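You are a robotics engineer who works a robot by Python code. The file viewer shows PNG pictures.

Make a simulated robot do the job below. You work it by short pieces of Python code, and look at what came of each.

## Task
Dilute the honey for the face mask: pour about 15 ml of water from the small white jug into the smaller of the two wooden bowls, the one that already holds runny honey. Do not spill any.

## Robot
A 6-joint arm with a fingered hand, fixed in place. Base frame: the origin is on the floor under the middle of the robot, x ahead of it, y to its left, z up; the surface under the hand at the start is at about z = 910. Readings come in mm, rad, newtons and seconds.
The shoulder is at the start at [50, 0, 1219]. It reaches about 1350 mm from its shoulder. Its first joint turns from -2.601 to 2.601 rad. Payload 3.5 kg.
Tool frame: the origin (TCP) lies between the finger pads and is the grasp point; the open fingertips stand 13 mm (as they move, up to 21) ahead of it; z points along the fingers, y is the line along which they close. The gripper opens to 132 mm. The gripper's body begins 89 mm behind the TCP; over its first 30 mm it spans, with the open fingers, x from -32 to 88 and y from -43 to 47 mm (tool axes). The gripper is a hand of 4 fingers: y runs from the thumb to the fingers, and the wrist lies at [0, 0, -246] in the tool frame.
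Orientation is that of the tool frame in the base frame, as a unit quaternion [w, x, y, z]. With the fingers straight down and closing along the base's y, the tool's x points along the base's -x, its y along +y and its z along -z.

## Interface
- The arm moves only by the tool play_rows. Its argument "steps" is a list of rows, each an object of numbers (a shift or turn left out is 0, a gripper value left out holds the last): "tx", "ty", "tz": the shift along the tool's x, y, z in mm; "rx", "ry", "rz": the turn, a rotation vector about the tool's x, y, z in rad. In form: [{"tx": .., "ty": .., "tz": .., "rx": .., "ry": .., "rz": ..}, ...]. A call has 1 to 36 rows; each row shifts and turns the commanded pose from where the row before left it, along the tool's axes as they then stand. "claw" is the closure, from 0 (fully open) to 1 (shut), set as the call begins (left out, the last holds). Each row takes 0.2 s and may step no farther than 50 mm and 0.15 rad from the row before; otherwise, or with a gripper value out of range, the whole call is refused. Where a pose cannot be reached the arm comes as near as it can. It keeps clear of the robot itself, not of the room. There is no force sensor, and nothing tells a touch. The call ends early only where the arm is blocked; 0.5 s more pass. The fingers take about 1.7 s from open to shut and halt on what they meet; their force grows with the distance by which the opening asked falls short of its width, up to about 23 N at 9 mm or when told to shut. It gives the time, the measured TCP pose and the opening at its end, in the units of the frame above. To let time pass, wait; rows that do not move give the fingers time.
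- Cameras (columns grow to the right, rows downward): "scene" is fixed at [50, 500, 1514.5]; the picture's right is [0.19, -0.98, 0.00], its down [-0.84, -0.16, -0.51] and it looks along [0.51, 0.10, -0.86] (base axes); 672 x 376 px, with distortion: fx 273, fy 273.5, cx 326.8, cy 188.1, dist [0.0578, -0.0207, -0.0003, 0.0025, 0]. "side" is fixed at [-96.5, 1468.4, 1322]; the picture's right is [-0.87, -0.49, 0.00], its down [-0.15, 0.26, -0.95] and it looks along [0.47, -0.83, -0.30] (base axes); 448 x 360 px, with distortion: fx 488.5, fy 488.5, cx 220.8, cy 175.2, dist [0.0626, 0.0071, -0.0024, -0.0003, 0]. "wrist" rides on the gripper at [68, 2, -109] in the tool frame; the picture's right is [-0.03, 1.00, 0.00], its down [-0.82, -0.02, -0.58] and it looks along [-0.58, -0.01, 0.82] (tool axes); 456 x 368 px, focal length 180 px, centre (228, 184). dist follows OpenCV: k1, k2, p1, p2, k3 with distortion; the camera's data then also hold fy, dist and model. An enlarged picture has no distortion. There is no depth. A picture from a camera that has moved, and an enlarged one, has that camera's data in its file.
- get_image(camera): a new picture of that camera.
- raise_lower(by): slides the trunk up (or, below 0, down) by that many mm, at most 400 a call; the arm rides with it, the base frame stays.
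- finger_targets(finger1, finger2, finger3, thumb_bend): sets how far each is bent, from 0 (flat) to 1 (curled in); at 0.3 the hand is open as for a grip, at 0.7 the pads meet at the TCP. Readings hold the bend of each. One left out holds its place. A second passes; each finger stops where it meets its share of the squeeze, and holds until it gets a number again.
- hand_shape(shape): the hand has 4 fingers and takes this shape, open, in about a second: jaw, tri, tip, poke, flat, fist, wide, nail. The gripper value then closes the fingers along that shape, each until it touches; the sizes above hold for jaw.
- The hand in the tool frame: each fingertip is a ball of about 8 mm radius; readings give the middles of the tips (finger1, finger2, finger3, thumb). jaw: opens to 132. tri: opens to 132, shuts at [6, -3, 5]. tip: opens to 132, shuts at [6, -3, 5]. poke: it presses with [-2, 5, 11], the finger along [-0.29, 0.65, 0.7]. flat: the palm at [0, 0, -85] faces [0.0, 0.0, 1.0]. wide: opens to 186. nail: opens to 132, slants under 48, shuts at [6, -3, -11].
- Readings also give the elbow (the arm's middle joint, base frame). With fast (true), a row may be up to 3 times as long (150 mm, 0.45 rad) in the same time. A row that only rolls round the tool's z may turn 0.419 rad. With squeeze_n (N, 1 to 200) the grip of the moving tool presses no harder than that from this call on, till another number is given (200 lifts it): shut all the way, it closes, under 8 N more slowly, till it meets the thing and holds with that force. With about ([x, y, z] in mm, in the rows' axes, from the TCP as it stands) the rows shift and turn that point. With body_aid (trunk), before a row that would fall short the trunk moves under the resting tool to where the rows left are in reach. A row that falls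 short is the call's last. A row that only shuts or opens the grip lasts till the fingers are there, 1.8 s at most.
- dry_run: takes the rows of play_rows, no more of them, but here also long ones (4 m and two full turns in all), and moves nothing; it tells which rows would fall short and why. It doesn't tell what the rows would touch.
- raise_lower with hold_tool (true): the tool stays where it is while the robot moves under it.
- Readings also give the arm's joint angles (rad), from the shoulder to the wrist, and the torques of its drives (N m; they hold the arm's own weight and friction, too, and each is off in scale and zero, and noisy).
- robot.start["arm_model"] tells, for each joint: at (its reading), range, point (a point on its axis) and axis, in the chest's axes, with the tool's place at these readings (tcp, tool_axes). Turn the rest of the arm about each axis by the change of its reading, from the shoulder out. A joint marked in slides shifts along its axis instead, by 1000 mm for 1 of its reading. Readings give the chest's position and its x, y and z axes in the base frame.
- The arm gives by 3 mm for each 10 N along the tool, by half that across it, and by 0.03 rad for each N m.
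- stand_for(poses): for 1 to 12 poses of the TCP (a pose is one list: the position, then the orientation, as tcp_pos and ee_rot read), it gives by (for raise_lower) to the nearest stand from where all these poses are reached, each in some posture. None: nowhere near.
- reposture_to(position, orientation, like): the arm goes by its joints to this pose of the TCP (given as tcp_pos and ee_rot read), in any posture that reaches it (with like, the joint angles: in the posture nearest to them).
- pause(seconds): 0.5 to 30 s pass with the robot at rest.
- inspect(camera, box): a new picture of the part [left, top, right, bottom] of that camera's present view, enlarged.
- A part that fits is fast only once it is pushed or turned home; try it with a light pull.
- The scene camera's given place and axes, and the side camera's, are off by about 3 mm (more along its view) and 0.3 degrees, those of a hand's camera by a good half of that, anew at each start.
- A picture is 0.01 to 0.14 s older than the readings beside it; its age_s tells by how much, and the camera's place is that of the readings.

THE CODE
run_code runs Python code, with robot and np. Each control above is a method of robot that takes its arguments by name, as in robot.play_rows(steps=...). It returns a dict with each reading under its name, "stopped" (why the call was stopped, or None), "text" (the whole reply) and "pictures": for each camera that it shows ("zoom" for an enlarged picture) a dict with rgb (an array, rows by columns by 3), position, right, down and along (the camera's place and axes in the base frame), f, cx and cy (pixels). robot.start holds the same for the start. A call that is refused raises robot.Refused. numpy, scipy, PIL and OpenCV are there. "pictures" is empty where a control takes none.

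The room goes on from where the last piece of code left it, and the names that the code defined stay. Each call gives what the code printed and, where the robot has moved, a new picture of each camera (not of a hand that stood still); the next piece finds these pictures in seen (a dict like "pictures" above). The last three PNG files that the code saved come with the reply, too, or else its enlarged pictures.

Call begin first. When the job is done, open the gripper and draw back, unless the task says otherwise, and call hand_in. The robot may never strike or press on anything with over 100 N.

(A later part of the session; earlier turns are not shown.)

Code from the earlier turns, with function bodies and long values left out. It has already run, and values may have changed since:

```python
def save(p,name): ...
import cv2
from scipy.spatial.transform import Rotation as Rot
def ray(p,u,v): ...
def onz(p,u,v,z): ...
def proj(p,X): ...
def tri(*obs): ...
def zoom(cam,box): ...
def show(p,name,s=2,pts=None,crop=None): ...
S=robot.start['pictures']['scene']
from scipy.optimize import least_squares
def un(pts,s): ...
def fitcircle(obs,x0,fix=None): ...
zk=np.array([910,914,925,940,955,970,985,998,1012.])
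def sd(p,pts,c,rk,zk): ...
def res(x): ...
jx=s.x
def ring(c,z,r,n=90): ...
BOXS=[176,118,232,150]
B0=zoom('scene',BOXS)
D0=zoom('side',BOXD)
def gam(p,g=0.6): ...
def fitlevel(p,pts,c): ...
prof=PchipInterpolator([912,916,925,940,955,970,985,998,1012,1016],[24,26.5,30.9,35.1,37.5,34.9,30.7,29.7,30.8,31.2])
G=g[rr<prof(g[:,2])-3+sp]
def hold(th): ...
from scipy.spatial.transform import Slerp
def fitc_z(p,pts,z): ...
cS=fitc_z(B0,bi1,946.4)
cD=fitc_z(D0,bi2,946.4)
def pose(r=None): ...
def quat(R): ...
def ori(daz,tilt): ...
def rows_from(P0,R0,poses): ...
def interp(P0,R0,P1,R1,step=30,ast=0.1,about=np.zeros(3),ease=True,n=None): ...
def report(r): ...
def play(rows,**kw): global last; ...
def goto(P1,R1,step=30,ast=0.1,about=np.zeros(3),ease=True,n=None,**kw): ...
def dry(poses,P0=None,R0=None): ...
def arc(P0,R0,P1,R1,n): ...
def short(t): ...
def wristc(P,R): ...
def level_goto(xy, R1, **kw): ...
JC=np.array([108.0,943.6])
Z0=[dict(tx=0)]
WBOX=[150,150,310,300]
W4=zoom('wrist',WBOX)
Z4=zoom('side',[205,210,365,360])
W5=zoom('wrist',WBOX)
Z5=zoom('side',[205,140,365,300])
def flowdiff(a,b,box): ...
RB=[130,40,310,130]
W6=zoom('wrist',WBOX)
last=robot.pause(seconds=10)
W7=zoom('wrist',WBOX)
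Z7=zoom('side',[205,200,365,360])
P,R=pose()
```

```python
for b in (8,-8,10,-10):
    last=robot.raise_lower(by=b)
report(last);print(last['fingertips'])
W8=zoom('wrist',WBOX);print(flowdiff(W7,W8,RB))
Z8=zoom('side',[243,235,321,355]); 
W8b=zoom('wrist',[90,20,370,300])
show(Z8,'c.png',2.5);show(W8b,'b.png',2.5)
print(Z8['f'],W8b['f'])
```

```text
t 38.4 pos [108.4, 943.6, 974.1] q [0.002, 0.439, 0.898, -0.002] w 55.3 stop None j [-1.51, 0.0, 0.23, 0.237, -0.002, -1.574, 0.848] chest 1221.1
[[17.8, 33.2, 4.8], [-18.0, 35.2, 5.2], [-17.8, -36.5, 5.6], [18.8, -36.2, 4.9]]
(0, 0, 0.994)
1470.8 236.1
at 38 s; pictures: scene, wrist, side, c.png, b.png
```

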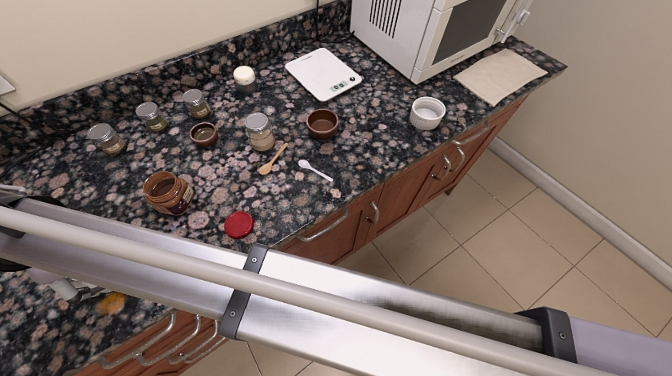

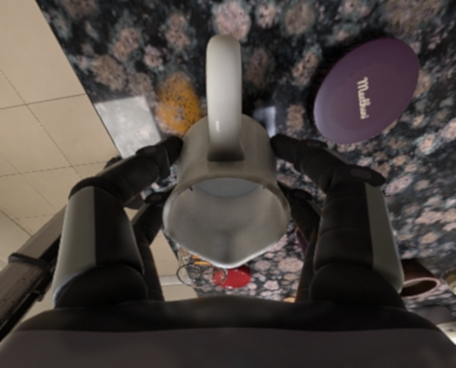

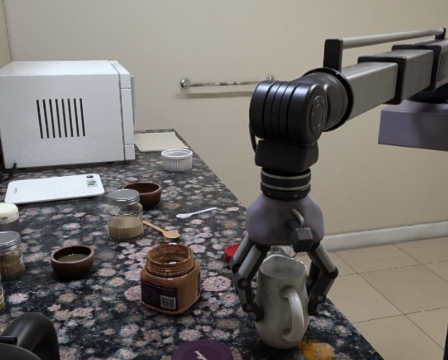

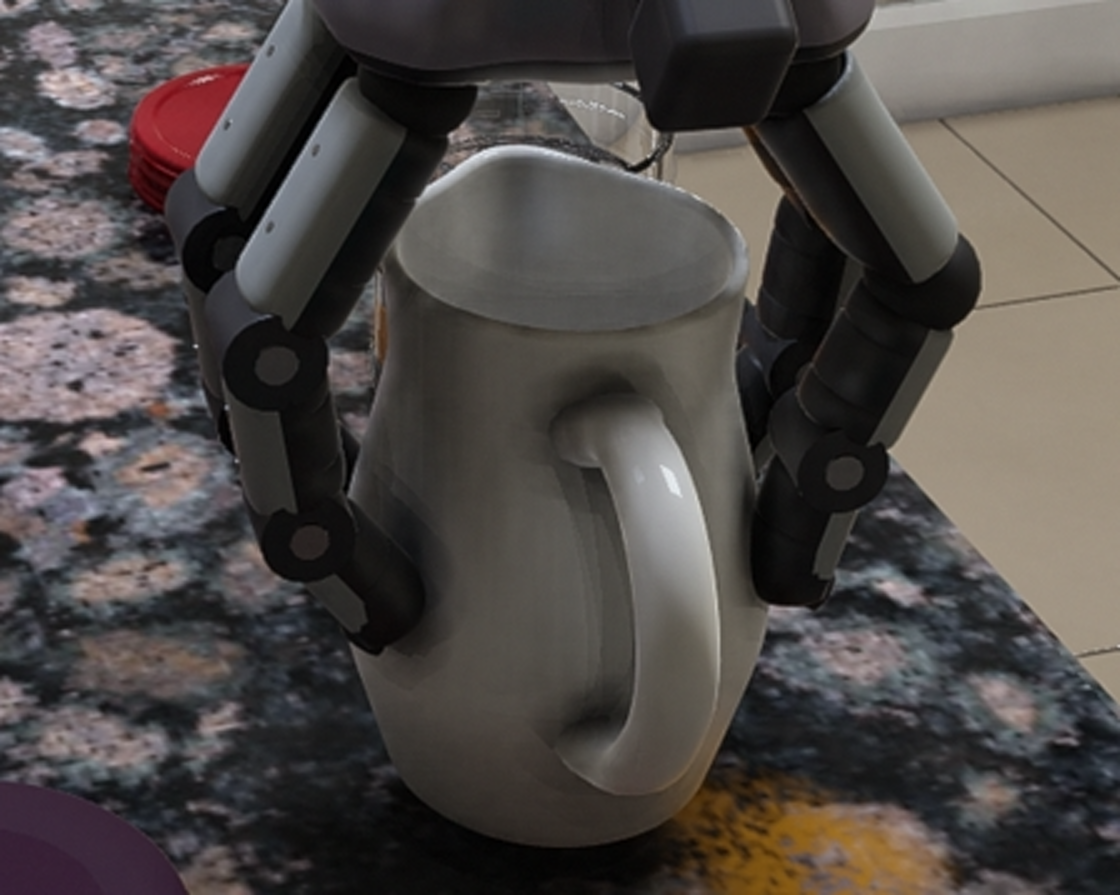

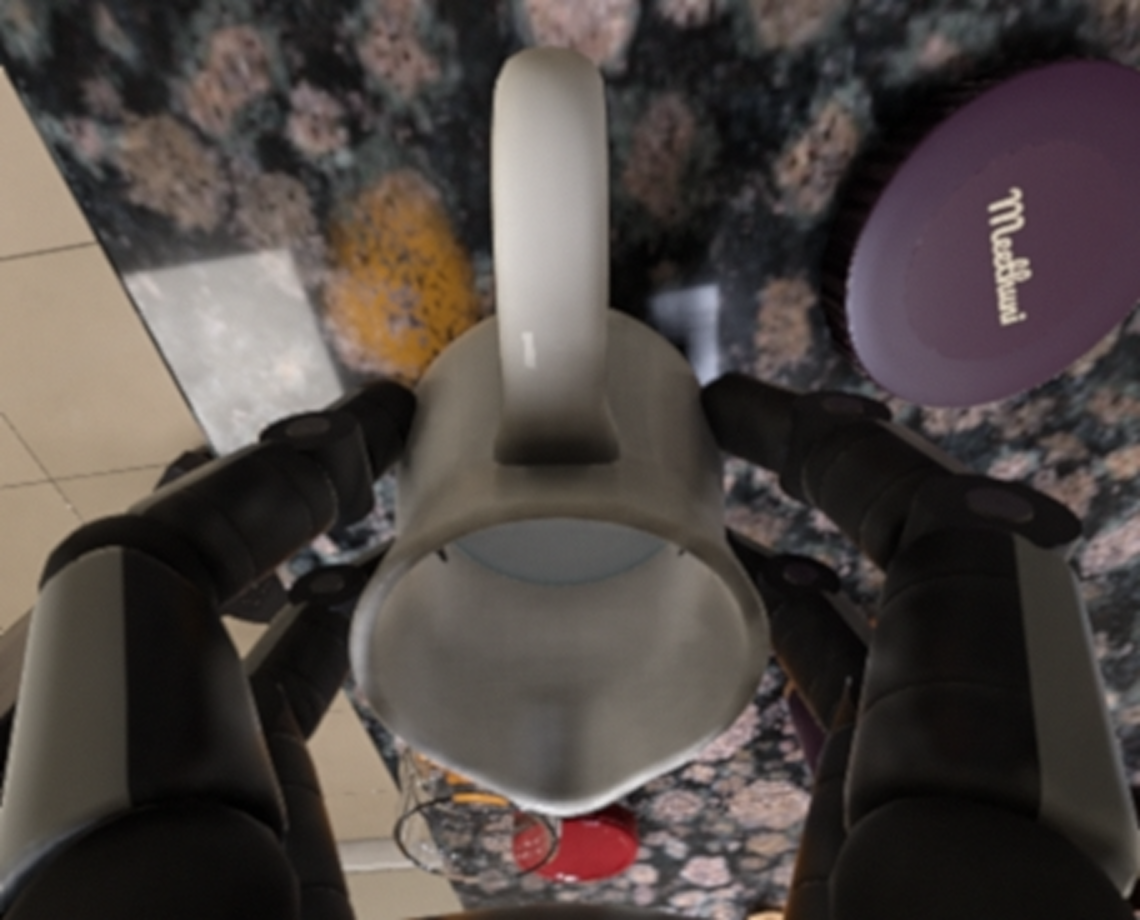

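```python
def localcam(p,T,Rj):
    q={k:v for k,v in p.items()}
    q['position']=Rj.inv().apply(np.array(p['position'])-T)+[0,0,1015]
    for k in('right','down','along'): q[k]=Rj.inv().apply(np.array(p[k]))
    return q
def fitpose(rims,sils,T0,Rb=Rot.identity()):
    def res(x):
        T=x[:3];Rj=Rb*Rot.from_rotvec([x[3],x[4],0]);o=[]
        for p,pts in rims:
            q=localcam(p,T,Rj); o+=[np.hypot(*onz(q,u,v,1015)[:2])-28.2 for u,v in pts]
        for p,pts in sils:
            q=localcam(p,T,Rj); o+=list(sd(q,pts,[0,0],jx[2:],zk))
        return o
    s=least_squares(res,[*T0,0,0],x_scale=[1,1,1,.02,.02]); return s.x[:3],Rb*Rot.from_rotvec([s.x[3],s.x[4],0]),np.std(s.fun)
rZ=un([(400,245),(410,275),(450,305),(510,324),(580,331),(650,324),(705,302),(730,270),(722,232)],2.5)
sZ=un([(385,300),(385,350),(375,410),(358,465),(358,665),(378,725),(400,780),(440,818),(500,842),(560,848),(630,838),(685,805),(715,755),(745,690),(765,630),(752,460),(738,390),(738,330)],2.5)
rW=un([(157,330),(170,270),(215,210),(280,167),(360,141),(440,135),(520,142),(600,168),(665,210),(708,265),(720,320)],2)
sW=un([(490,316),(450,342),(420,380),(615,311),(660,336),(695,375)],2.5)
P,R=pose()
T,Rj,e=fitpose([(Z8,rZ),(W8,rW)],[(Z8,sZ),(W8b,sW)],P+[0,0,50])
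print(T,np.degrees(Rj.as_rotvec()),e)
print('rim centre in tool',R.inv().apply(T-P),'axis in tool',R.inv().apply(Rj.apply([0,0,1])))
T2,Rj2,e=fitpose([(W8,rW)],[(W8b,sW)],P+[0,0,50]);print('wrist only',R.inv().apply(T2-P),R.inv().apply(Rj2.apply([0,0,1])),e)
T2,Rj2,e=fitpose([(Z8,rZ)],[(Z8,sZ)],P+[0,0,50]);print('side only',R.inv().apply(T2-P),R.inv().apply(Rj2.apply([0,0,1])),e)
q=localcam(W8,T,Rj); L=onz(q,*un((443,577),2),1015); print(L,np.hypot(*L[:2]))
Lw=T+Rj.apply(L-[0,0,1015]); print('lip in tool',R.inv().apply(Lw-P))
```

```text
[ 107.88448211  945.03818642 1026.21147664] [-0.6395773  -0.14160579  0.        ] 0.6116265011281953
rim centre in tool [  1.17260699   0.38078291 -52.11928754] axis in tool [ 0.00497425  0.0030684  -0.99998292]
wrist only [ -0.72811735  -0.33749915 -47.26948832] [-0.01569613  0.00557889 -0.99986124] 0.12116959314761236
side only [ -3.03943689  -0.45927649 -49.6277005 ] [-0.00807836  0.00348096 -0.99996131] 0.357316747804472
[  19.13909131  -26.59723502 1015.        ] 32.767632301886735
lip in tool [-31.57139969  -0.8520905  -52.28595006]
at 38 s; pictures: none, as the robot has not moved
```

```python
LIP=np.array([-37.5,-0.3,-50.]); BC=np.array([495.7,931.4])
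def body_spheres():
    S=[]
    for sx in(-18,18):
        for sy in(-1,1):
            pts=np.array([[sx,28*sy,-85],[sx,55*sy,-42],[sx,47*sy,-14],[sx,35*sy,5]],float)
            for a,b in zip(pts[:-1],pts[1:]):
                for t in np.linspace(0,1,8): S.append([*(a+(b-a)*t),10.5])
    for y in(-15,0,15):
        for z in(-112,-125): S.append([0,y,z,31])
    for z in np.arange(-140,-247,-10): S.append([0,0,z,32])
    S.append([0,0,-246,55])
    for zz in np.arange(914,1016,3):
        for a in np.linspace(0,2*np.pi,36,endpoint=False):
            r=float(prof(zz))-3+(7*np.exp(-((a-np.pi)/.35)**2)*max(0,(zz-995)/20)**1.5); S.append([r*np.cos(a),r*np.sin(a),-50+1015-zz,3])
    return np.array(S)
BS=body_spheres()
def pourpose(daz,th,lipz,back=8):
    R=ori(daz,th); a=np.radians(daz); L=np.array([BC[0]-back*np.cos(a),BC[1]-back*np.sin(a),lipz]); return L-R.apply(LIP),R
D_=robot.start['pictures']['side']
for n,(u1,v1,u2,v2) in dict(honey=(162,185,170,254),multani=(257,121,122,197),neem=(146,110,0,238)).items():
    print(n,tri((S,u1,v1),(D_,u2,v2)))
obst=dict(honey=(297,921,45,995),multani=(521,776,33,995),amla=(594,994,30,980),neem=(517,1091,30,980),j3=(424,1167,30,980),big=(595,619,45,960))
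def clear(P,R):
    X=P+R.apply(BS[:,:3]); r=BS[:,3]; o={}
    for n,(x,y,rr,zt) in {**obst,'bowl':(*BC,36,947)}.items():
        dh=np.maximum(np.hypot(X[:,0]-x,X[:,1]-y)-rr,0); dv=np.maximum(X[:,2]-zt,0); o[n]=round(float(np.min(np.hypot(dh,dv)-r)))
    o['top']=round(float(np.min(X[:,2]-r)-912)); return o
for daz in (-20,-35,-52,-70,-85,-100,-115):
    P,R=pourpose(daz,61,972); X=P+R.apply(BS[:,:3]); W=wristc(P,R); out=[]
    for cam in (S,D_):
        c=np.array(cam['position']); a0=np.arctan2(BC[1]-c[1],BC[0]-c[0]); s=''
        for da in np.radians(np.arange(70,-71,-10)):
            E=np.array([BC[0]+30.5*np.cos(a0+da),BC[1]+30.5*np.sin(a0+da),934]); d=(c-E)/np.linalg.norm(c-E)
            V=X-E; dist=np.linalg.norm(V-np.outer(V@d,d),axis=1); s+='.' if np.any(dist<BS[:,3]) else 'V'
        out.append(s)
    arm=np.array([W[0]-50,W[1],0]); rad=np.linalg.norm(arm)
    print(daz,out,W.round(),round(rad),'pitch',round(np.degrees(np.arccos(R.apply([0,0,1])@arm/rad))),clear(P,R))
```

```text
honey (array([298.2, 922.2, 989.1]), [0.3, 0.3])
multani (array([517.9, 773.4, 995.9]), [1.1, 1.1])
neem (array([ 491.9, 1054.2, 1017.9]), [9.6, 9.6])
-20 ['.......V.....VV', '...............'] [ 633.  882. 1100.] 1057 pitch 102 {'honey': 38, 'multani': 75, 'amla': 49, 'neem': 62, 'j3': 132, 'big': 206, 'bowl': 13, 'top': 21}
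-35 ['VVVVV......VVVV', '...............'] [ 615.  848. 1100.] 1019 pitch 89 {'honey': 59, 'multani': 68, 'amla': 44, 'neem': 58, 'j3': 118, 'big': 177, 'bowl': 13, 'top': 21}
-52 ['.........VVVVVV', '...............'] [ 586.  817. 1100.] 977 pitch 74 {'honey': 71, 'multani': 58, 'amla': 30, 'neem': 46, 'j3': 97, 'big': 153, 'bowl': 13, 'top': 21}
-70 ['V......VVVVVVVV', '...............'] [ 546.  795. 1100.] 937 pitch 57 {'honey': 84, 'multani': 50, 'amla': 18, 'neem': 25, 'j3': 88, 'big': 141, 'bowl': 13, 'top': 21}
-85 ['VVVVVVVVVVVVVVV', '....VV.......VV'] [ 509.  786. 1100.] 910 pitch 44 {'honey': 90, 'multani': 50, 'amla': 14, 'neem': 7, 'j3': 91, 'big': 145, 'bowl': 13, 'top': 21}
-100 ['VVVVVVVVVVVVVVV', '..........VVVVV'] [ 471.  788. 1100.] 893 pitch 34 {'honey': 100, 'multani': 51, 'amla': 8, 'neem': 3, 'j3': 103, 'big': 161, 'bowl': 13, 'top': 21}
-115 ['VVVVVVV........', '.......VVVVVVVV'] [ 434.  799. 1100.] 887 pitch 29 {'honey': 102, 'multani': 64, 'amla': -2, 'neem': 12, 'j3': 124, 'big': 186, 'bowl': 13, 'top': 21}
at 38 s; pictures: none, as the robot has not moved
```

```python
print(tri((S,192,96),(D_,2,238)))
def lipnow():
    P,R=pose(); return P+R.apply(LIP)
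def tiltnow():
    P,R=pose(); z=R.apply([0,0,1]); x=R.apply([1,0,0]); y=R.apply([0,1,0])
    return round(float(np.degrees(np.arctan2(x[2],-z[2]))),2), round(float(np.degrees(np.arcsin(y[2]))),2), round(float(np.degrees(np.arctan2(y[1],y[0]))-90),2)
def lip_path(xy,daz,th,n,ease=True,pt=None):
    # point pt (tool) goes straight to xy in plan; wrist centre keeps its height
    pt=LIP if pt is None else pt
    P0,R0=pose(); Wz=wristc(P0,R0)[2]; L0=(P0+R0.apply(pt))[:2]; sl=Slerp([0,1],Rot.concatenate([R0,ori(daz,th)])); out=[]
    for i in range(1,n+1):
        s=i/n
        if ease: s=s*s*(3-2*s)
        R=sl(min(s,1)); L=L0+(np.array(xy)-L0)*s
        P=np.zeros(3); P[:2]=L-R.apply(pt)[:2]; P[2]=Wz+R.apply([0,0,246.4])[2]; out.append((P,R))
    return out
def minclear(ps):
    cs=[clear(P,R) for P,R in ps]; return {k:min(c[k] for c in cs) for k in cs[0]}
def run(ps,check=True,**kw):
    P0,R0=pose()
    if check:
        t=dry(ps); 
        if not t.startswith('every'): print('NOT RUN',t); return False
    r=play(rows_from(P0,R0,ps),**kw); report(r); print('   lip',lipnow().round(1),'tilt,side,az',tiltnow()); return True
P,R=pose()
ps=lip_path(P[:2],-52.5,30,20,pt=np.zeros(3)); print(minclear(ps))
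run(ps)
W9=zoom('wrist',WBOX);print(flowdiff(W8,W9,RB)); show(W9,'b.png',1.5)
```

```text
(array([588.9, 990.2, 979. ]), [0.6, 0.6])
{'honey': 78, 'multani': 330, 'amla': 385, 'neem': 335, 'j3': 293, 'big': 443, 'bowl': 288, 'top': 7}
t 42.9 pos [107.9, 943.4, 1005.4] q [-0.232, 0.429, 0.866, 0.113] w 55.3 stop None j [-1.415, 0.0, 0.185, 0.192, 0.396, -1.22, 0.693] chest 1220.6
   lip [ 142.6  897.6 1030.1] tilt,side,az (29.9, -0.19, -52.65)
(0, 13, 0.268)
at 43 s; pictures: scene, wrist, side, b.png
```

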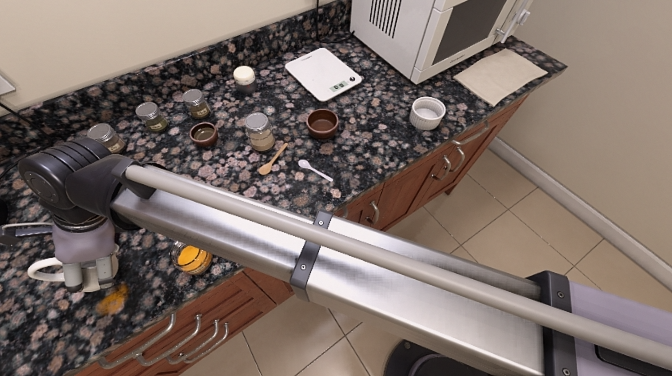

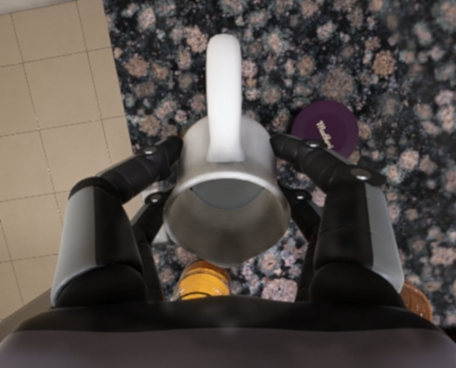

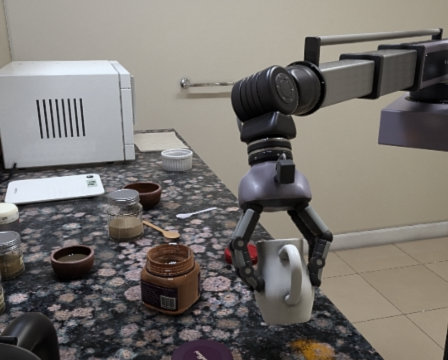

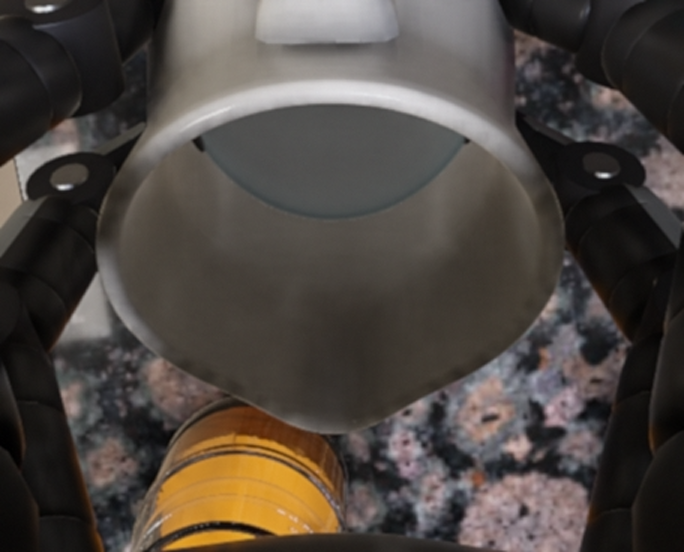

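```python
obst['amla']=(589,990,30,982); n_=onz(S,146,110,979); obst['neem']=(n_[0],n_[1],30,982); obst['multani']=(518,773,33,998); print(n_)
last=robot.raise_lower(by=78);report(last)
DAZ=-60.
def liptarget(back=8):
    a=np.radians(DAZ); return BC-back*np.array([np.cos(a),np.sin(a)])
ps=lip_path(liptarget(),DAZ,30,34); print(minclear(ps))
run(ps)
```

```text
[ 513.56949088 1086.13014942  979.        ]
t 44.3 pos [106.8, 944.2, 1084.3] q [-0.234, 0.429, 0.865, 0.115] w 55.3 stop None j [-1.414, 0.0, 0.185, 0.192, 0.4, -1.218, 0.691] chest 1296.2
{'honey': 31, 'multani': 171, 'amla': 96, 'neem': 72, 'j3': 126, 'big': 327, 'bowl': 86, 'top': 113}
t 51.6 pos [465.1, 988.8, 1083.7] q [-0.226, 0.48, 0.838, 0.129] w 55.3 stop None j [-1.075, 0.0, 0.258, 0.264, 0.463, -1.307, 0.482] chest 1296.2
   lip [ 494.   939.  1108.1] tilt,side,az (30.16, -0.04, -59.6)
at 52 s; pictures: scene, wrist, side
```

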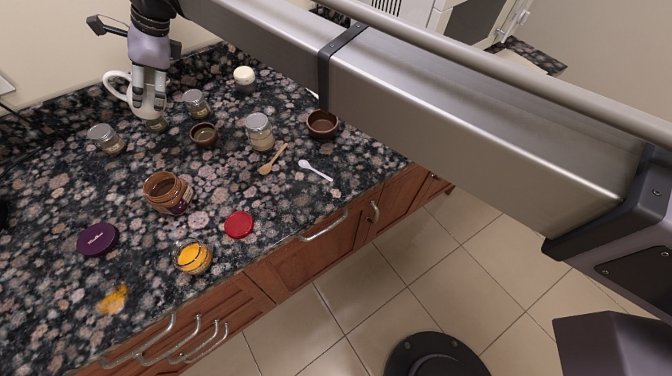

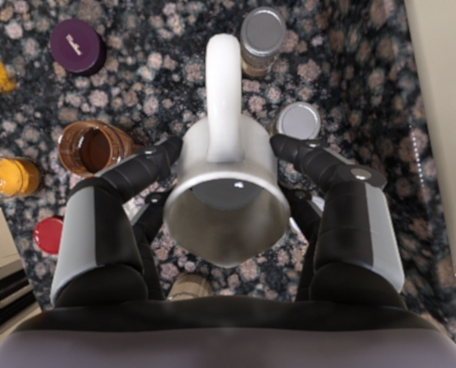

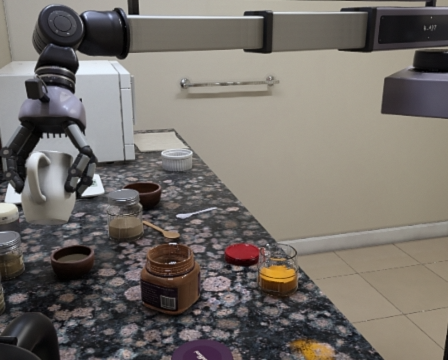

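```python
def trunk(by,minc=8):
    global last
    P,R=pose(); c=minclear([(P+[0,0,by*t],R) for t in (0,.5,1)])
    if min(c.values())<minc and by<0: print('NOT LOWERED',c); return False
    last=robot.raise_lower(by=by); report(last); print('   lip',lipnow().round(1),tiltnow(),c); return True
trunk(-50)
ps=lip_path(liptarget(),DAZ,46,16); print(minclear(ps)); run(ps)
trunk(-65)
Wp=zoom('wrist',WBOX); show(Wp,'a.png',1.5)
SB=[135,85,250,160]
Sp=zoom('scene',SB); show(Sp,'b.png',1.5,[lipnow()])
Dp=zoom('side',[0,160,150,300]); show(Dp,'c.png',2,[lipnow()])
```

```text
t 52.9 pos [463.8, 989.0, 1035.3] q [-0.223, 0.484, 0.836, 0.13] w 55.3 stop None j [-1.077, 0.0, 0.258, 0.264, 0.456, -1.306, 0.492] chest 1247.8
   lip [ 492.1  939.  1059.9] (29.92, 0.09, -60.16) {'honey': 94, 'multani': 146, 'amla': 58, 'neem': 43, 'j3': 108, 'big': 304, 'bowl': 42, 'top': 63}
{'honey': 94, 'multani': 148, 'amla': 60, 'neem': 44, 'j3': 107, 'big': 285, 'bowl': 45, 'top': 65}
t 56.6 pos [461.2, 992.3, 1076.1] q [-0.338, 0.458, 0.799, 0.195] w 55.3 stop None j [-1.033, 0.0, 0.246, 0.251, 0.735, -1.216, 0.365] chest 1247.8
   lip [ 492.2  938.6 1083.9] tilt,side,az (45.93, 0.11, -59.69)
t 57.9 pos [462.0, 991.6, 1011.8] q [-0.339, 0.457, 0.799, 0.195] w 55.2 stop None j [-1.033, 0.0, 0.246, 0.251, 0.737, -1.215, 0.365] chest 1182.5
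   lip [ 493.1  938.  1019.5] (46.04, 0.1, -59.58) {'honey': 83, 'multani': 113, 'amla': 41, 'neem': 36, 'j3': 95, 'big': 231, 'bowl': 33, 'top': 45}
at 58 s; pictures: scene, wrist, side, a.png, b.png, c.png
```

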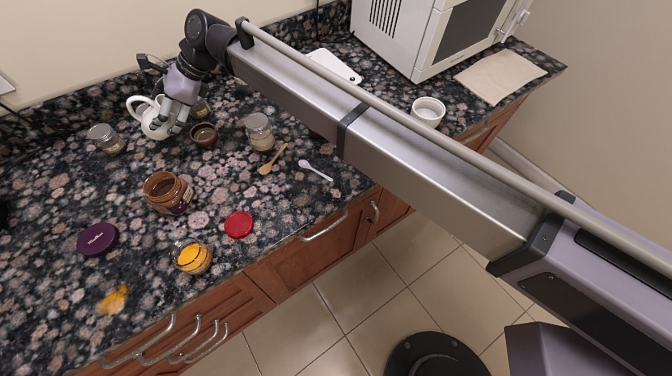

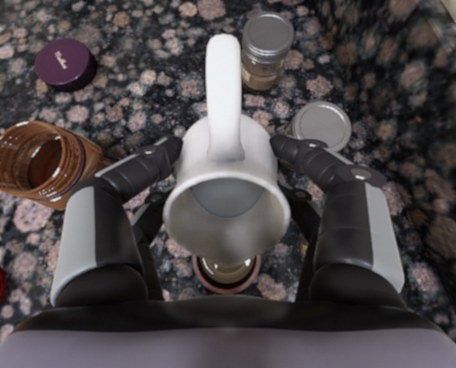

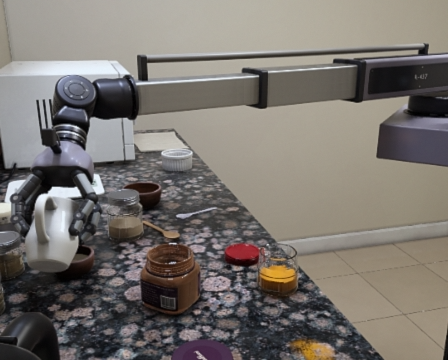

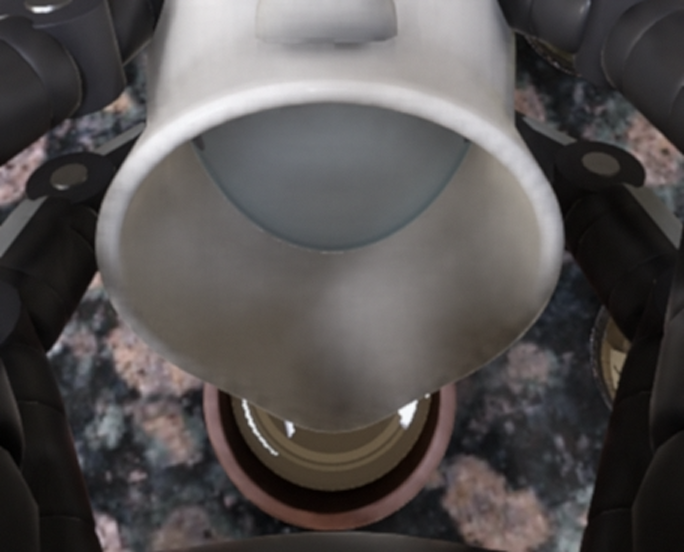

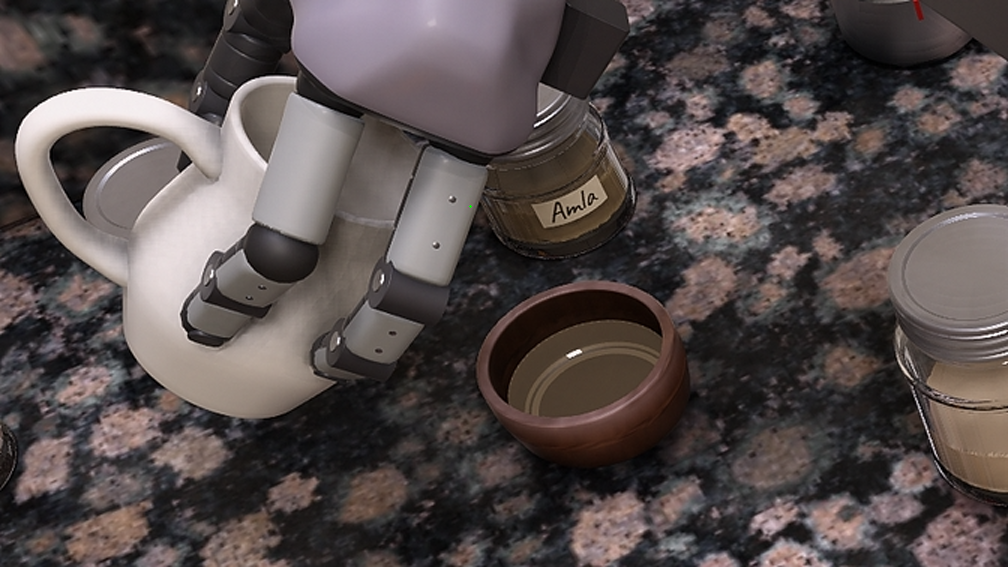

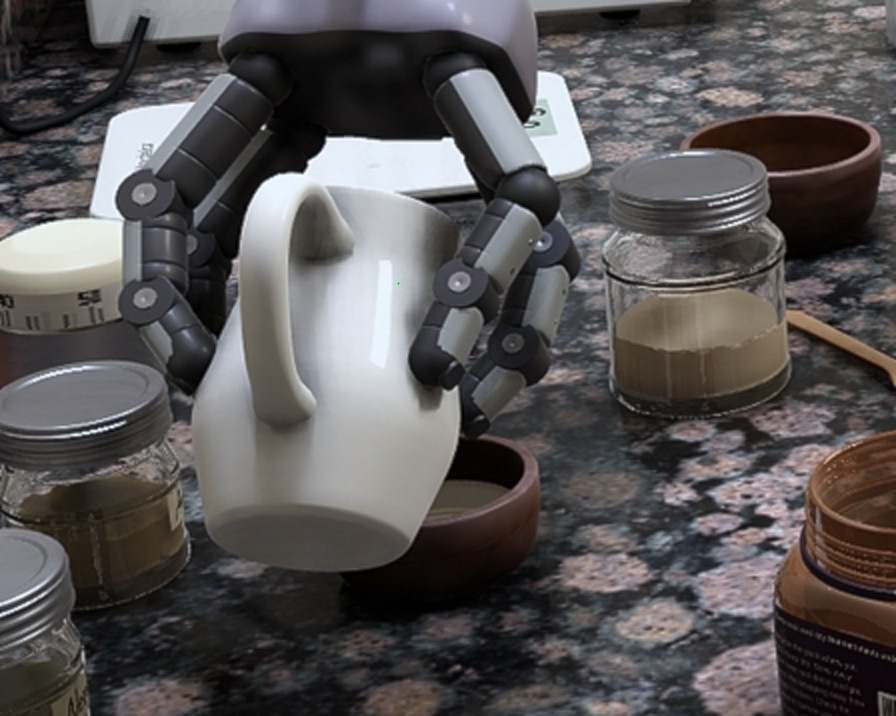

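```python
from scipy.ndimage import map_coordinates, gaussian_filter, gaussian_filter1d
def levels(p,c,das=np.arange(60,-61,-10),r=None,zr=(925,943)):
    r=c[2] if r is None else r
    cam=np.array(p['position']); a0=np.arctan2(c[1]-cam[1],c[0]-cam[0])
    im=p['rgb'].astype(float); g=gaussian_filter(im[...,1]+im[...,2],0.7); zs=np.arange(zr[0],zr[1],0.05); out=[]
    for da in np.radians(das):
        prof_=0
        for e in np.radians([-3,-1.5,0,1.5,3]):
            X=np.stack([c[0]+r*np.cos(a0+da+e)+0*zs,c[1]+r*np.sin(a0+da+e)+0*zs,zs],1); uv=proj(p,X)
            prof_=prof_+np.clip(map_coordinates(g,[uv[:,1],uv[:,0]],order=1),0,150)
        d=-gaussian_filter1d(prof_,4,order=1); out.append(zs[np.argmax(d)])
    return np.array(out).round(2)
L0S=levels(B0,cS[0]);L0D=levels(D0,cD[0],das=np.arange(40,-41,-10));print(L0S,L0D)
Bn=zoom('scene',BOXS);print(levels(Bn,cS[0]))
bw=un([(221,400),(227,440),(252,482),(290,504),(330,511),(372,503),(410,478),(433,440),(440,400)],1.5)
print('bowl by wrist',fitc_z(Wp,bw,945),fitc_z(Wp,bw,946.4))
P,R=pose()
def wall_hit(p,u,v):
    P,R=pose(); o,d=ray(p,u,v); o=R.inv().apply(o-P); d=R.inv().apply(d)
    ts=np.arange(85,180,0.1); X=o+np.outer(ts,d); zz=1015-(X[:,2]+48.5); rr=np.hypot(X[:,0]+0.7,X[:,1]+0.3)
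    an=np.arctan2(X[:,1],-X[:,0]); rin=prof(np.clip(zz,912,1016))-3+7*np.exp(-(an/0.35)**2)*np.clip((zz-995)/20,0,1)**1.5
    i=np.argmax((rr>rin)&(X[:,0]<0)); return X[i],zz[i],rr[i]
def water_est(p,u,v):
    X,zz,rr=wall_hit(p,u,v); t=np.radians(tiltnow()[0])
    h0=(zz-1015)*np.cos(t)-(rr-35.5)*np.sin(t); h=(G[:,2]-1015)*np.cos(t)-(G[:,0]-35.5)*np.sin(t)
    return round(zz,1),round(rr,1),'below lip',round(-h0,1),'vol',(h<h0).sum()/1e3
print(water_est(Wp,*un((330,251),1.5)))
o,d=ray(Wp,*un((333,432),1.5)); o=R.inv().apply(o-P); d=R.inv().apply(d); print('lip ray in tool',[ (o+d*(z-o[2])/d[2]).round(1) for z in (-47,-48.5,-50)])
```

```text
[930.5  930.6  930.65 930.7  930.65 930.6  930.65 930.6  930.55 930.4
 930.35 930.15 929.85] [930.9  930.9  930.85 931.05 930.95 930.8  930.75 930.7  930.65]
[930.5  930.65 930.65 930.7  930.65 930.65 930.65 930.6  930.55 930.4
 930.35 930.15 929.85]
bowl by wrist (array([493.75, 930.47,  30.39]), np.float64(0.32)) (array([493.65, 930.73,  30.16]), np.float64(0.32))
(np.float64(980.8), np.float64(28.6), 'below lip', np.float64(18.8), 'vol', np.float64(101.541))
lip ray in tool [array([-39.3,  -1. , -47. ]), array([-36.7,  -0.9, -48.5]), array([-34.1,  -0.8, -50. ])]
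at 58 s; pictures: 118_zoom.png
```

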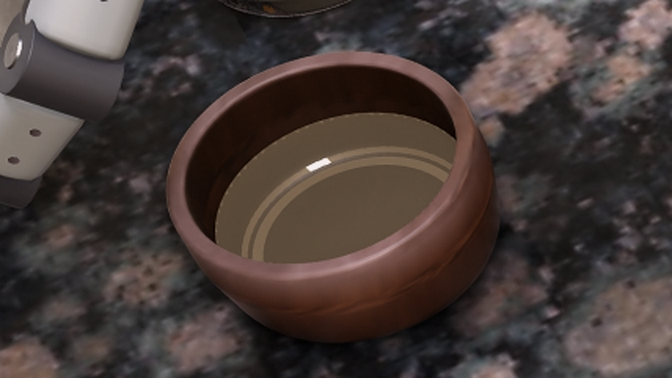

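```python
Wb0=zoom('wrist',[188,245,268,300]); show(gam(Wb0),'c.png',2)
BC=np.array([494.3,930.8])
trunk(-15)
ps=lip_path(liptarget(),DAZ,54,12); run(ps)
trunk(float(986-lipnow()[2]))
Wp=zoom('wrist',WBOX); show(Wp,'a.png',1.5)
Sp=zoom('scene',[155,100,235,160]); show(Sp,'b.png',1.5,[lipnow()])
```

```text
t 58.8 pos [461.6, 992.7, 996.8] q [-0.338, 0.458, 0.799, 0.194] w 55.2 stop None j [-1.033, 0.0, 0.246, 0.251, 0.735, -1.215, 0.365] chest 1168.0
   lip [ 492.7  939.  1004.7] (45.87, 0.02, -59.65) {'honey': 80, 'multani': 102, 'amla': 31, 'neem': 35, 'j3': 95, 'big': 219, 'bowl': 21, 'top': 30}
t 61.7 pos [458.7, 992.4, 1023.2] q [-0.394, 0.446, 0.771, 0.228] w 55.0 stop None j [-1.016, 0.0, 0.239, 0.244, 0.883, -1.178, 0.305] chest 1167.9
   lip [ 489.6  938.1 1022.1] tilt,side,az (54.14, 0.01, -60.1)
t 62.8 pos [458.8, 991.5, 988.0] q [-0.394, 0.446, 0.771, 0.228] w 55.0 stop None j [-1.014, 0.0, 0.239, 0.244, 0.883, -1.178, 0.305] chest 1132.3
   lip [489.7 937.2 986.9] (54.14, 0.01, -60.1) {'honey': 76, 'multani': 79, 'amla': 24, 'neem': 34, 'j3': 92, 'big': 179, 'bowl': 18, 'top': 24}
at 63 s; pictures: scene, wrist, side, c.png, a.png, b.png
```

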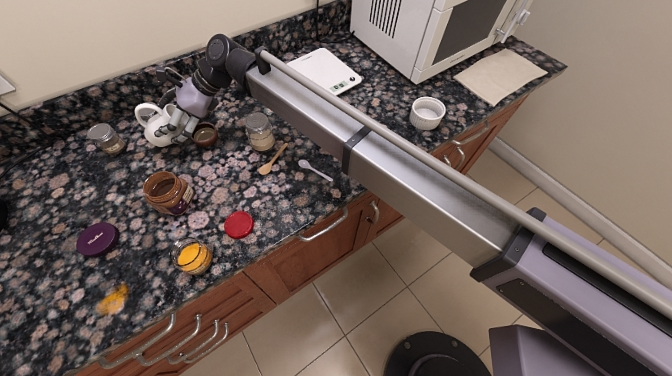

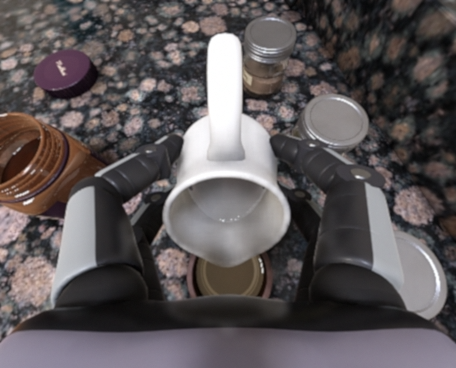

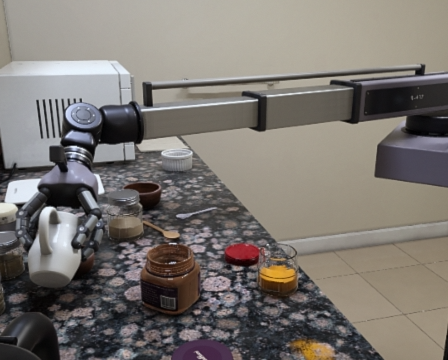

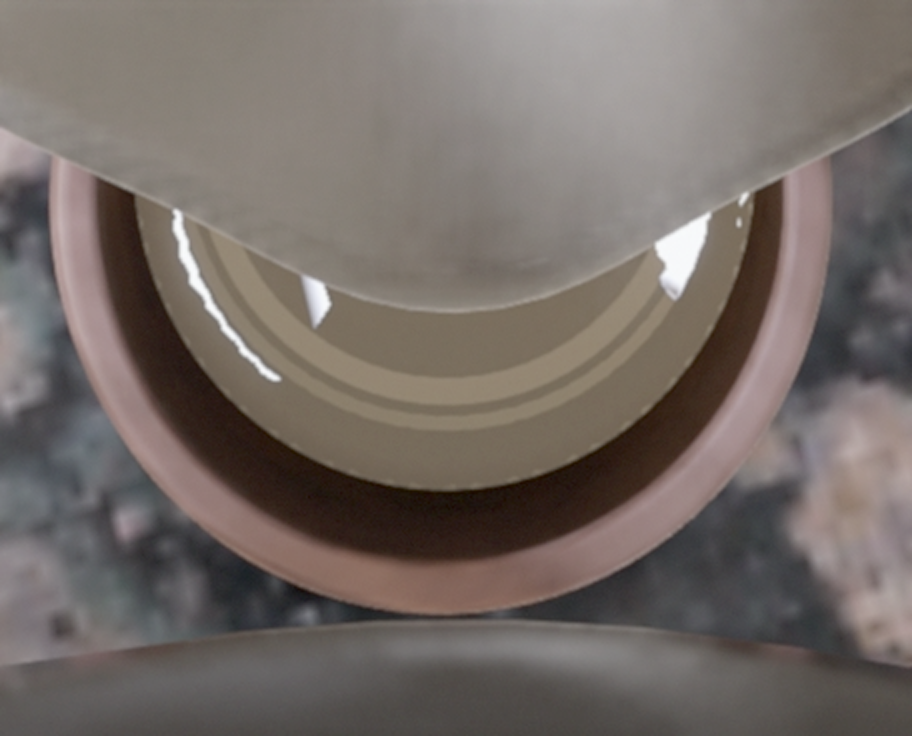

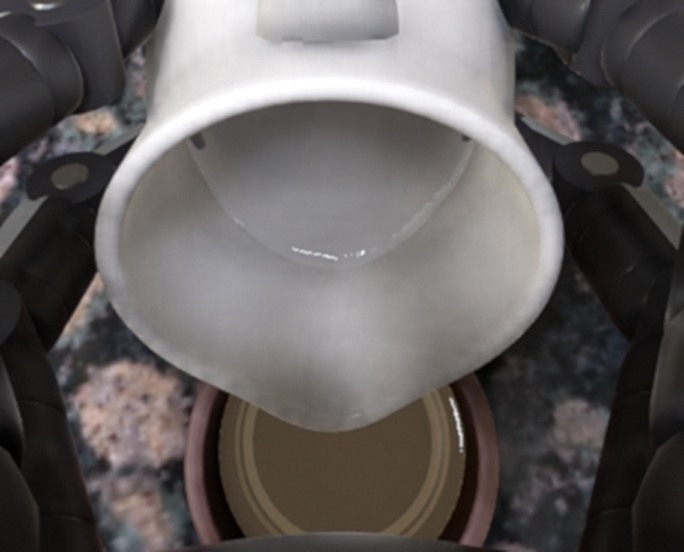

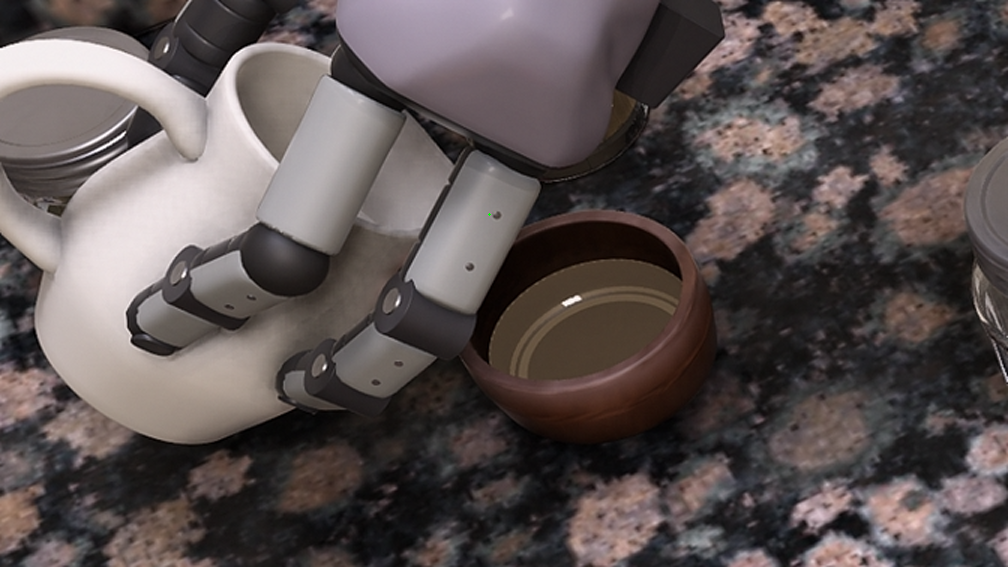

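```python
print(water_est(Wp,*un((330,268),1.5)))
hw=un([(135,200),(145,270),(175,340),(230,408),(300,458),(370,483),(445,491),(520,481),(600,448),(670,390),(720,320),(747,245),(751,200)],2)
rw=un([(96,185),(100,260),(130,360),(190,450),(270,515),(360,550),(445,559),(540,546),(630,505),(705,438),(760,350),(782,260),(784,185)],2)
print('honey',fitc_z(Wb0,hw,930),'rim',fitc_z(Wb0,rw,945.5))
bw=un([(203,455),(207,420),(216,392),(209,505),(220,535),(479,450),(474,415),(465,385),(475,500),(463,535)],1.5)
print('bowl by wrist',fitc_z(Wp,bw,945.5))
ps=lip_path(liptarget(),DAZ,58,10); run(ps)
trunk(float(979-lipnow()[2]))
Wp=zoom('wrist',WBOX); show(Wp,'a.png',1.5)
Sp=zoom('scene',BOXS); show(Sp,'b.png',1.5,[lipnow()]);print(levels(Sp,cS[0])-L0S)
```

```text
(np.float64(988.7), np.float64(27.3), 'below lip', np.float64(8.8), 'vol', np.float64(101.809))
honey (array([493.51, 930.3 ,  30.04]), np.float64(0.18)) rim (array([493.64, 930.69,  30.68]), np.float64(0.18))
bowl by wrist (array([493.43, 931.04,  30.52]), np.float64(0.18))
t 65.7 pos [460.4, 991.9, 1001.0] q [-0.42, 0.438, 0.757, 0.241] w 55.0 stop None j [-1.007, 0.0, 0.237, 0.243, 0.955, -1.168, 0.274] chest 1132.3
   lip [491.3 937.8 995.8] tilt,side,az (57.94, -0.17, -60.01)
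t 66.7 pos [459.2, 992.5, 984.6] q [-0.42, 0.439, 0.757, 0.241] w 55.0 stop None j [-1.007, 0.0, 0.237, 0.244, 0.955, -1.168, 0.274] chest 1113.9
   lip [490.  938.3 979.4] (57.92, -0.22, -60.1) {'honey': 77, 'multani': 65, 'amla': 20, 'neem': 33, 'j3': 92, 'big': 160, 'bowl': 15, 'top': 23}
[0.05 0.   0.05 0.   0.05 0.05 0.   0.   0.   0.   0.   0.   0.  ]
at 67 s; pictures: scene, wrist, side, a.png, b.png
```

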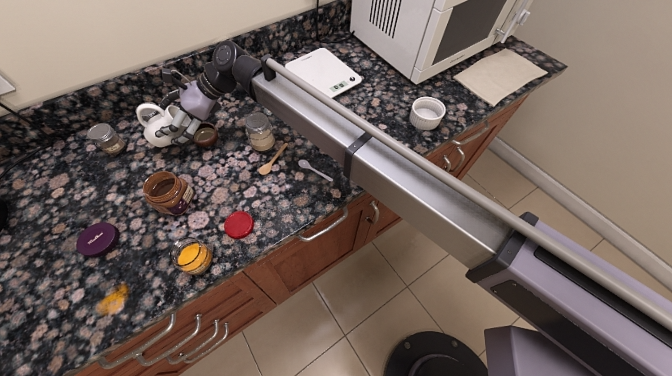

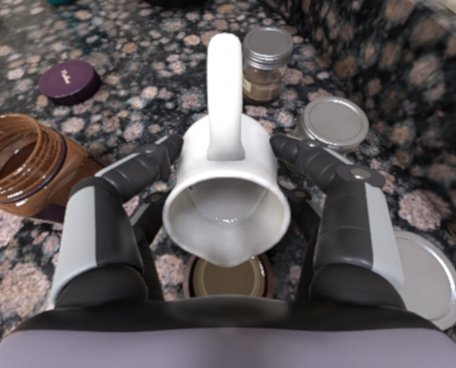

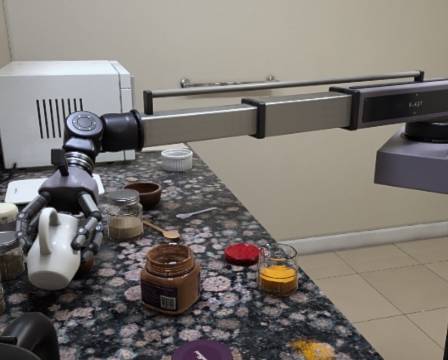

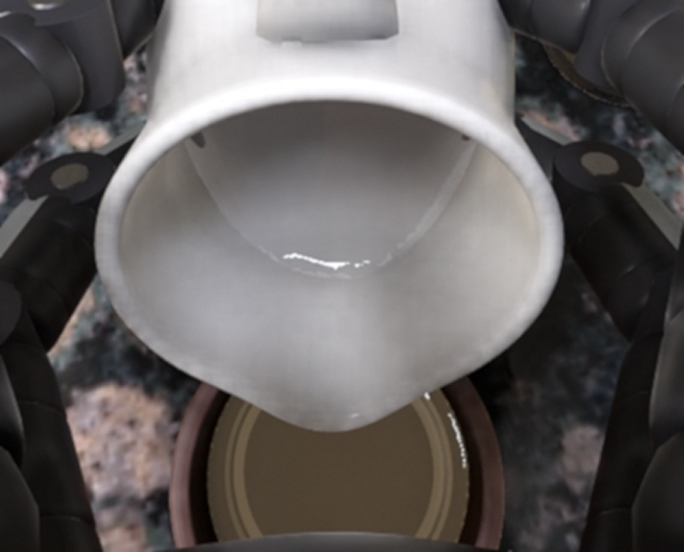

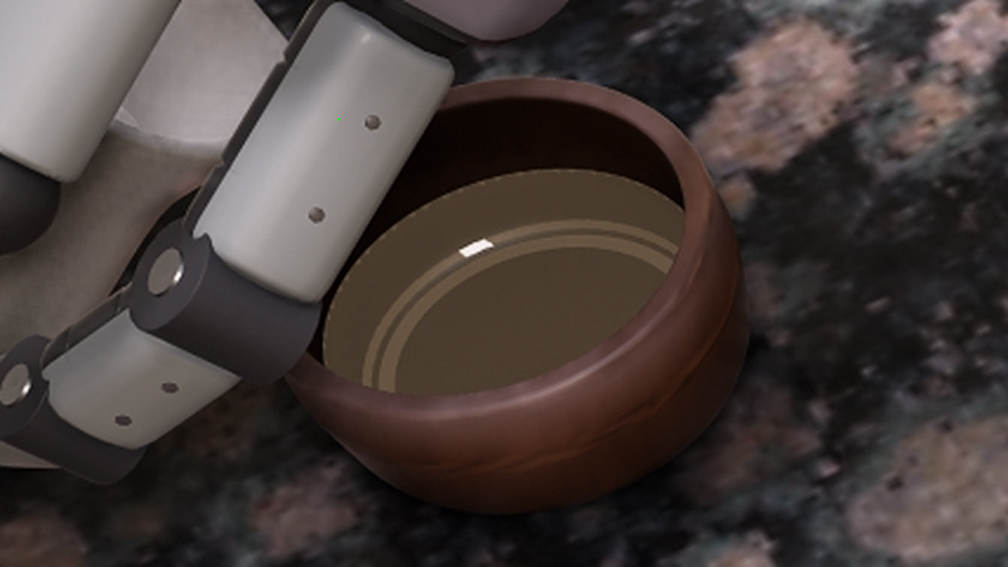

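```python
TH=58.0
def tilt_rows(th0,dth,n):
    ps=[]
    for i in range(n+1):
        R=ori(DAZ,th0+dth*i/n); P=np.zeros(3); P[:2]=-R.apply(LIP)[:2]; P[2]=R.apply([0,0,246.4])[2]; ps.append((P,R))
    return rows_from(*ps[0],ps[1:])
def tilt(dth,n=2):
    global TH
    r=play(tilt_rows(TH,dth,n)); TH+=dth; return r
AREA=np.pi*30.2**2/1000
def meas():
    global Sp
    Sp=zoom('scene',BOXS); d=(levels(Sp,cS[0])-L0S); return d
LOG=[]
def status():
    d=meas(); dz=float(np.median(d[6:12])); LOG.append((last['clock'],TH,dz))
    print('t',last['clock'],'TH',TH,tiltnow(),'lip',lipnow().round(1),'dz',d[5:].round(2),'ml',round(dz*AREA,1),last['stopped']); return dz
for i in range(6):
    tilt(0.5); last=robot.pause(seconds=0.5)
    if status()>0.2: break
Wp=zoom('wrist',WBOX); show(Wp,'a.png',1.5); show(Sp,'b.png',1.5,[lipnow()])
```

```text
t 68.7 TH 58.5 (58.25, -0.05, -59.96) lip [490.1 939.4 980.2] dz [0.05 0.   0.   0.   0.   0.   0.   0.  ] ml 0.0 None
t 70.2 TH 59.0 (58.97, -0.24, -60.12) lip [489.4 938.6 980.5] dz [0.05 0.   0.   0.   0.   0.   0.   0.  ] ml 0.0 None
t 71.4 TH 59.5 (59.46, -0.1, -59.92) lip [491.3 938.3 982.2] dz [0.05 0.   0.   0.   0.   0.   0.   0.  ] ml 0.0 None
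t 72.6 TH 60.0 (59.86, 0.08, -59.98) lip [489.6 938.5 984.4] dz [0.05 0.   0.   0.   0.   0.   0.   0.  ] ml 0.0 None
t 73.7 TH 60.5 (60.54, -0.2, -60.08) lip [489.9 938.9 985.4] dz [0.05 0.   0.   0.   0.   0.   0.   0.  ] ml 0.0 None
t 75.0 TH 61.0 (60.92, -0.05, -60.0) lip [489.6 937.6 986.9] dz [0.05 0.   0.   0.   0.   0.   0.   0.  ] ml 0.0 None
at 75 s; pictures: scene, wrist, side, a.png, b.png
```

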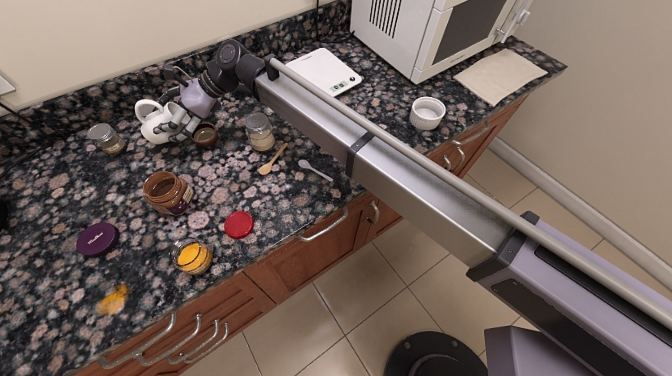

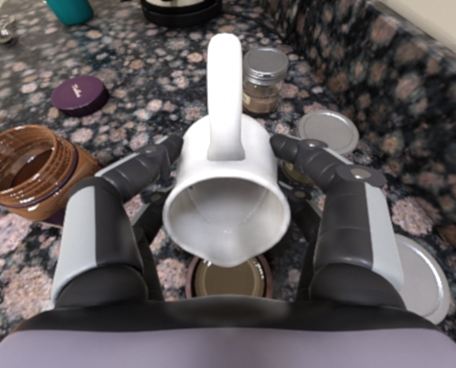

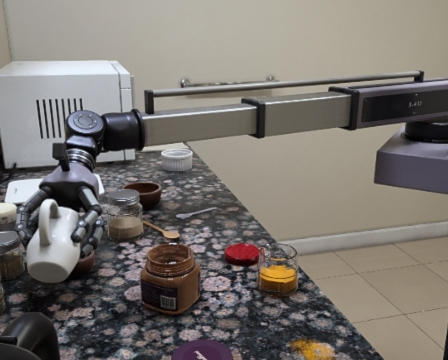

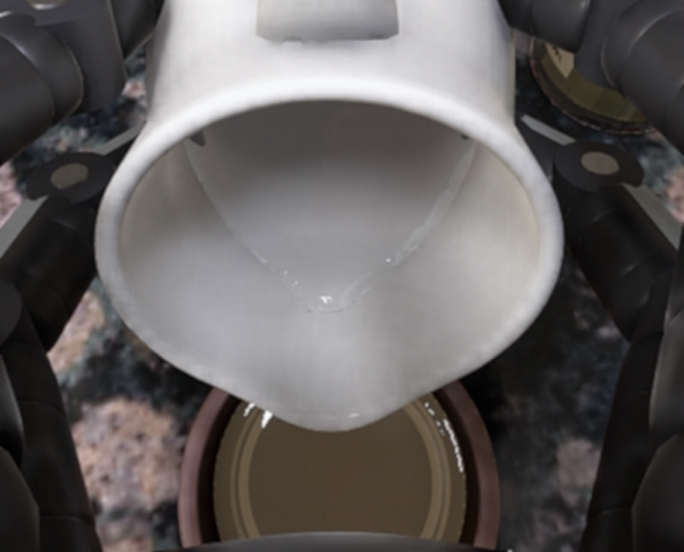

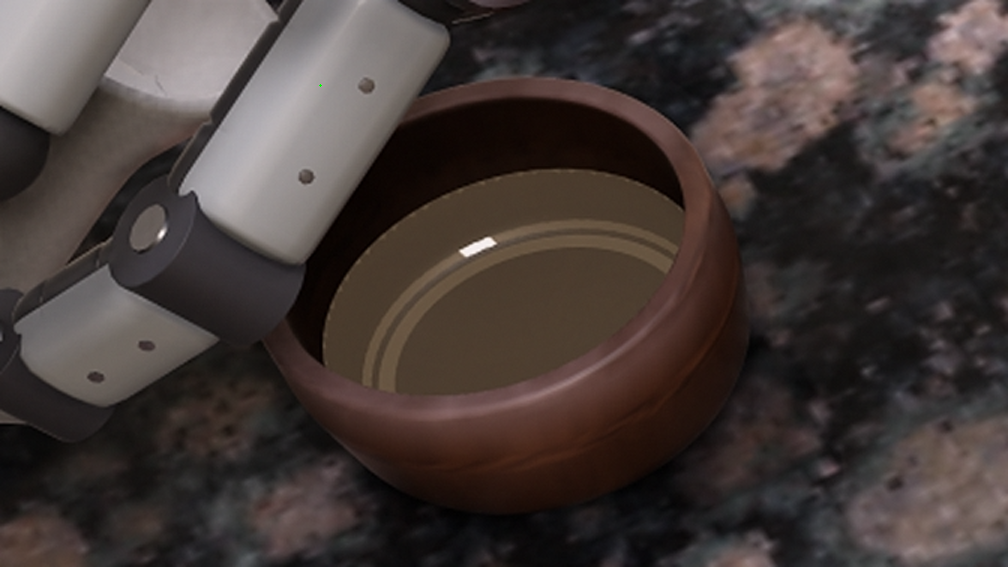

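```python
trunk(-13)
for i in range(4):
    tilt(0.5); last=robot.pause(seconds=0.5)
    if status()>0.2: break
Wp=zoom('wrist',WBOX); show(Wp,'a.png',1.5); show(Sp,'b.png',1.5,[lipnow()])
```

```text
t 75.8 pos [460.0, 993.0, 982.9] q [-0.437, 0.433, 0.747, 0.253] w 55.0 stop None j [-1.0, 0.0, 0.236, 0.243, 1.007, -1.159, 0.25] chest 1103.8
   lip [490.5 939.1 974.7] (60.64, -0.03, -60.18) {'honey': 75, 'multani': 52, 'amla': 21, 'neem': 34, 'j3': 91, 'big': 147, 'bowl': 14, 'top': 23}
t 77.0 TH 61.5 (61.7, -0.16, -60.2) lip [490.6 938.8 973.2] dz [0. 0. 0. 0. 0. 0. 0. 0.] ml 0.0 None
t 78.5 TH 62.0 (61.92, -0.04, -59.98) lip [490.  939.4 976.4] dz [0.05 0.   0.   0.   0.   0.   0.   0.  ] ml 0.0 None
t 79.7 TH 62.5 (62.32, 0.02, -60.03) lip [491.2 940.2 978.2] dz [0.1 0.  0.  0.  0.  0.  0.  0. ] ml 0.0 None
t 80.7 TH 63.0 (62.93, -0.26, -59.95) lip [490.5 938.8 979.1] dz [0.05 0.   0.   0.   0.   0.   0.   0.  ] ml 0.0 None
at 81 s; pictures: scene, wrist, side, a.png, b.png
```

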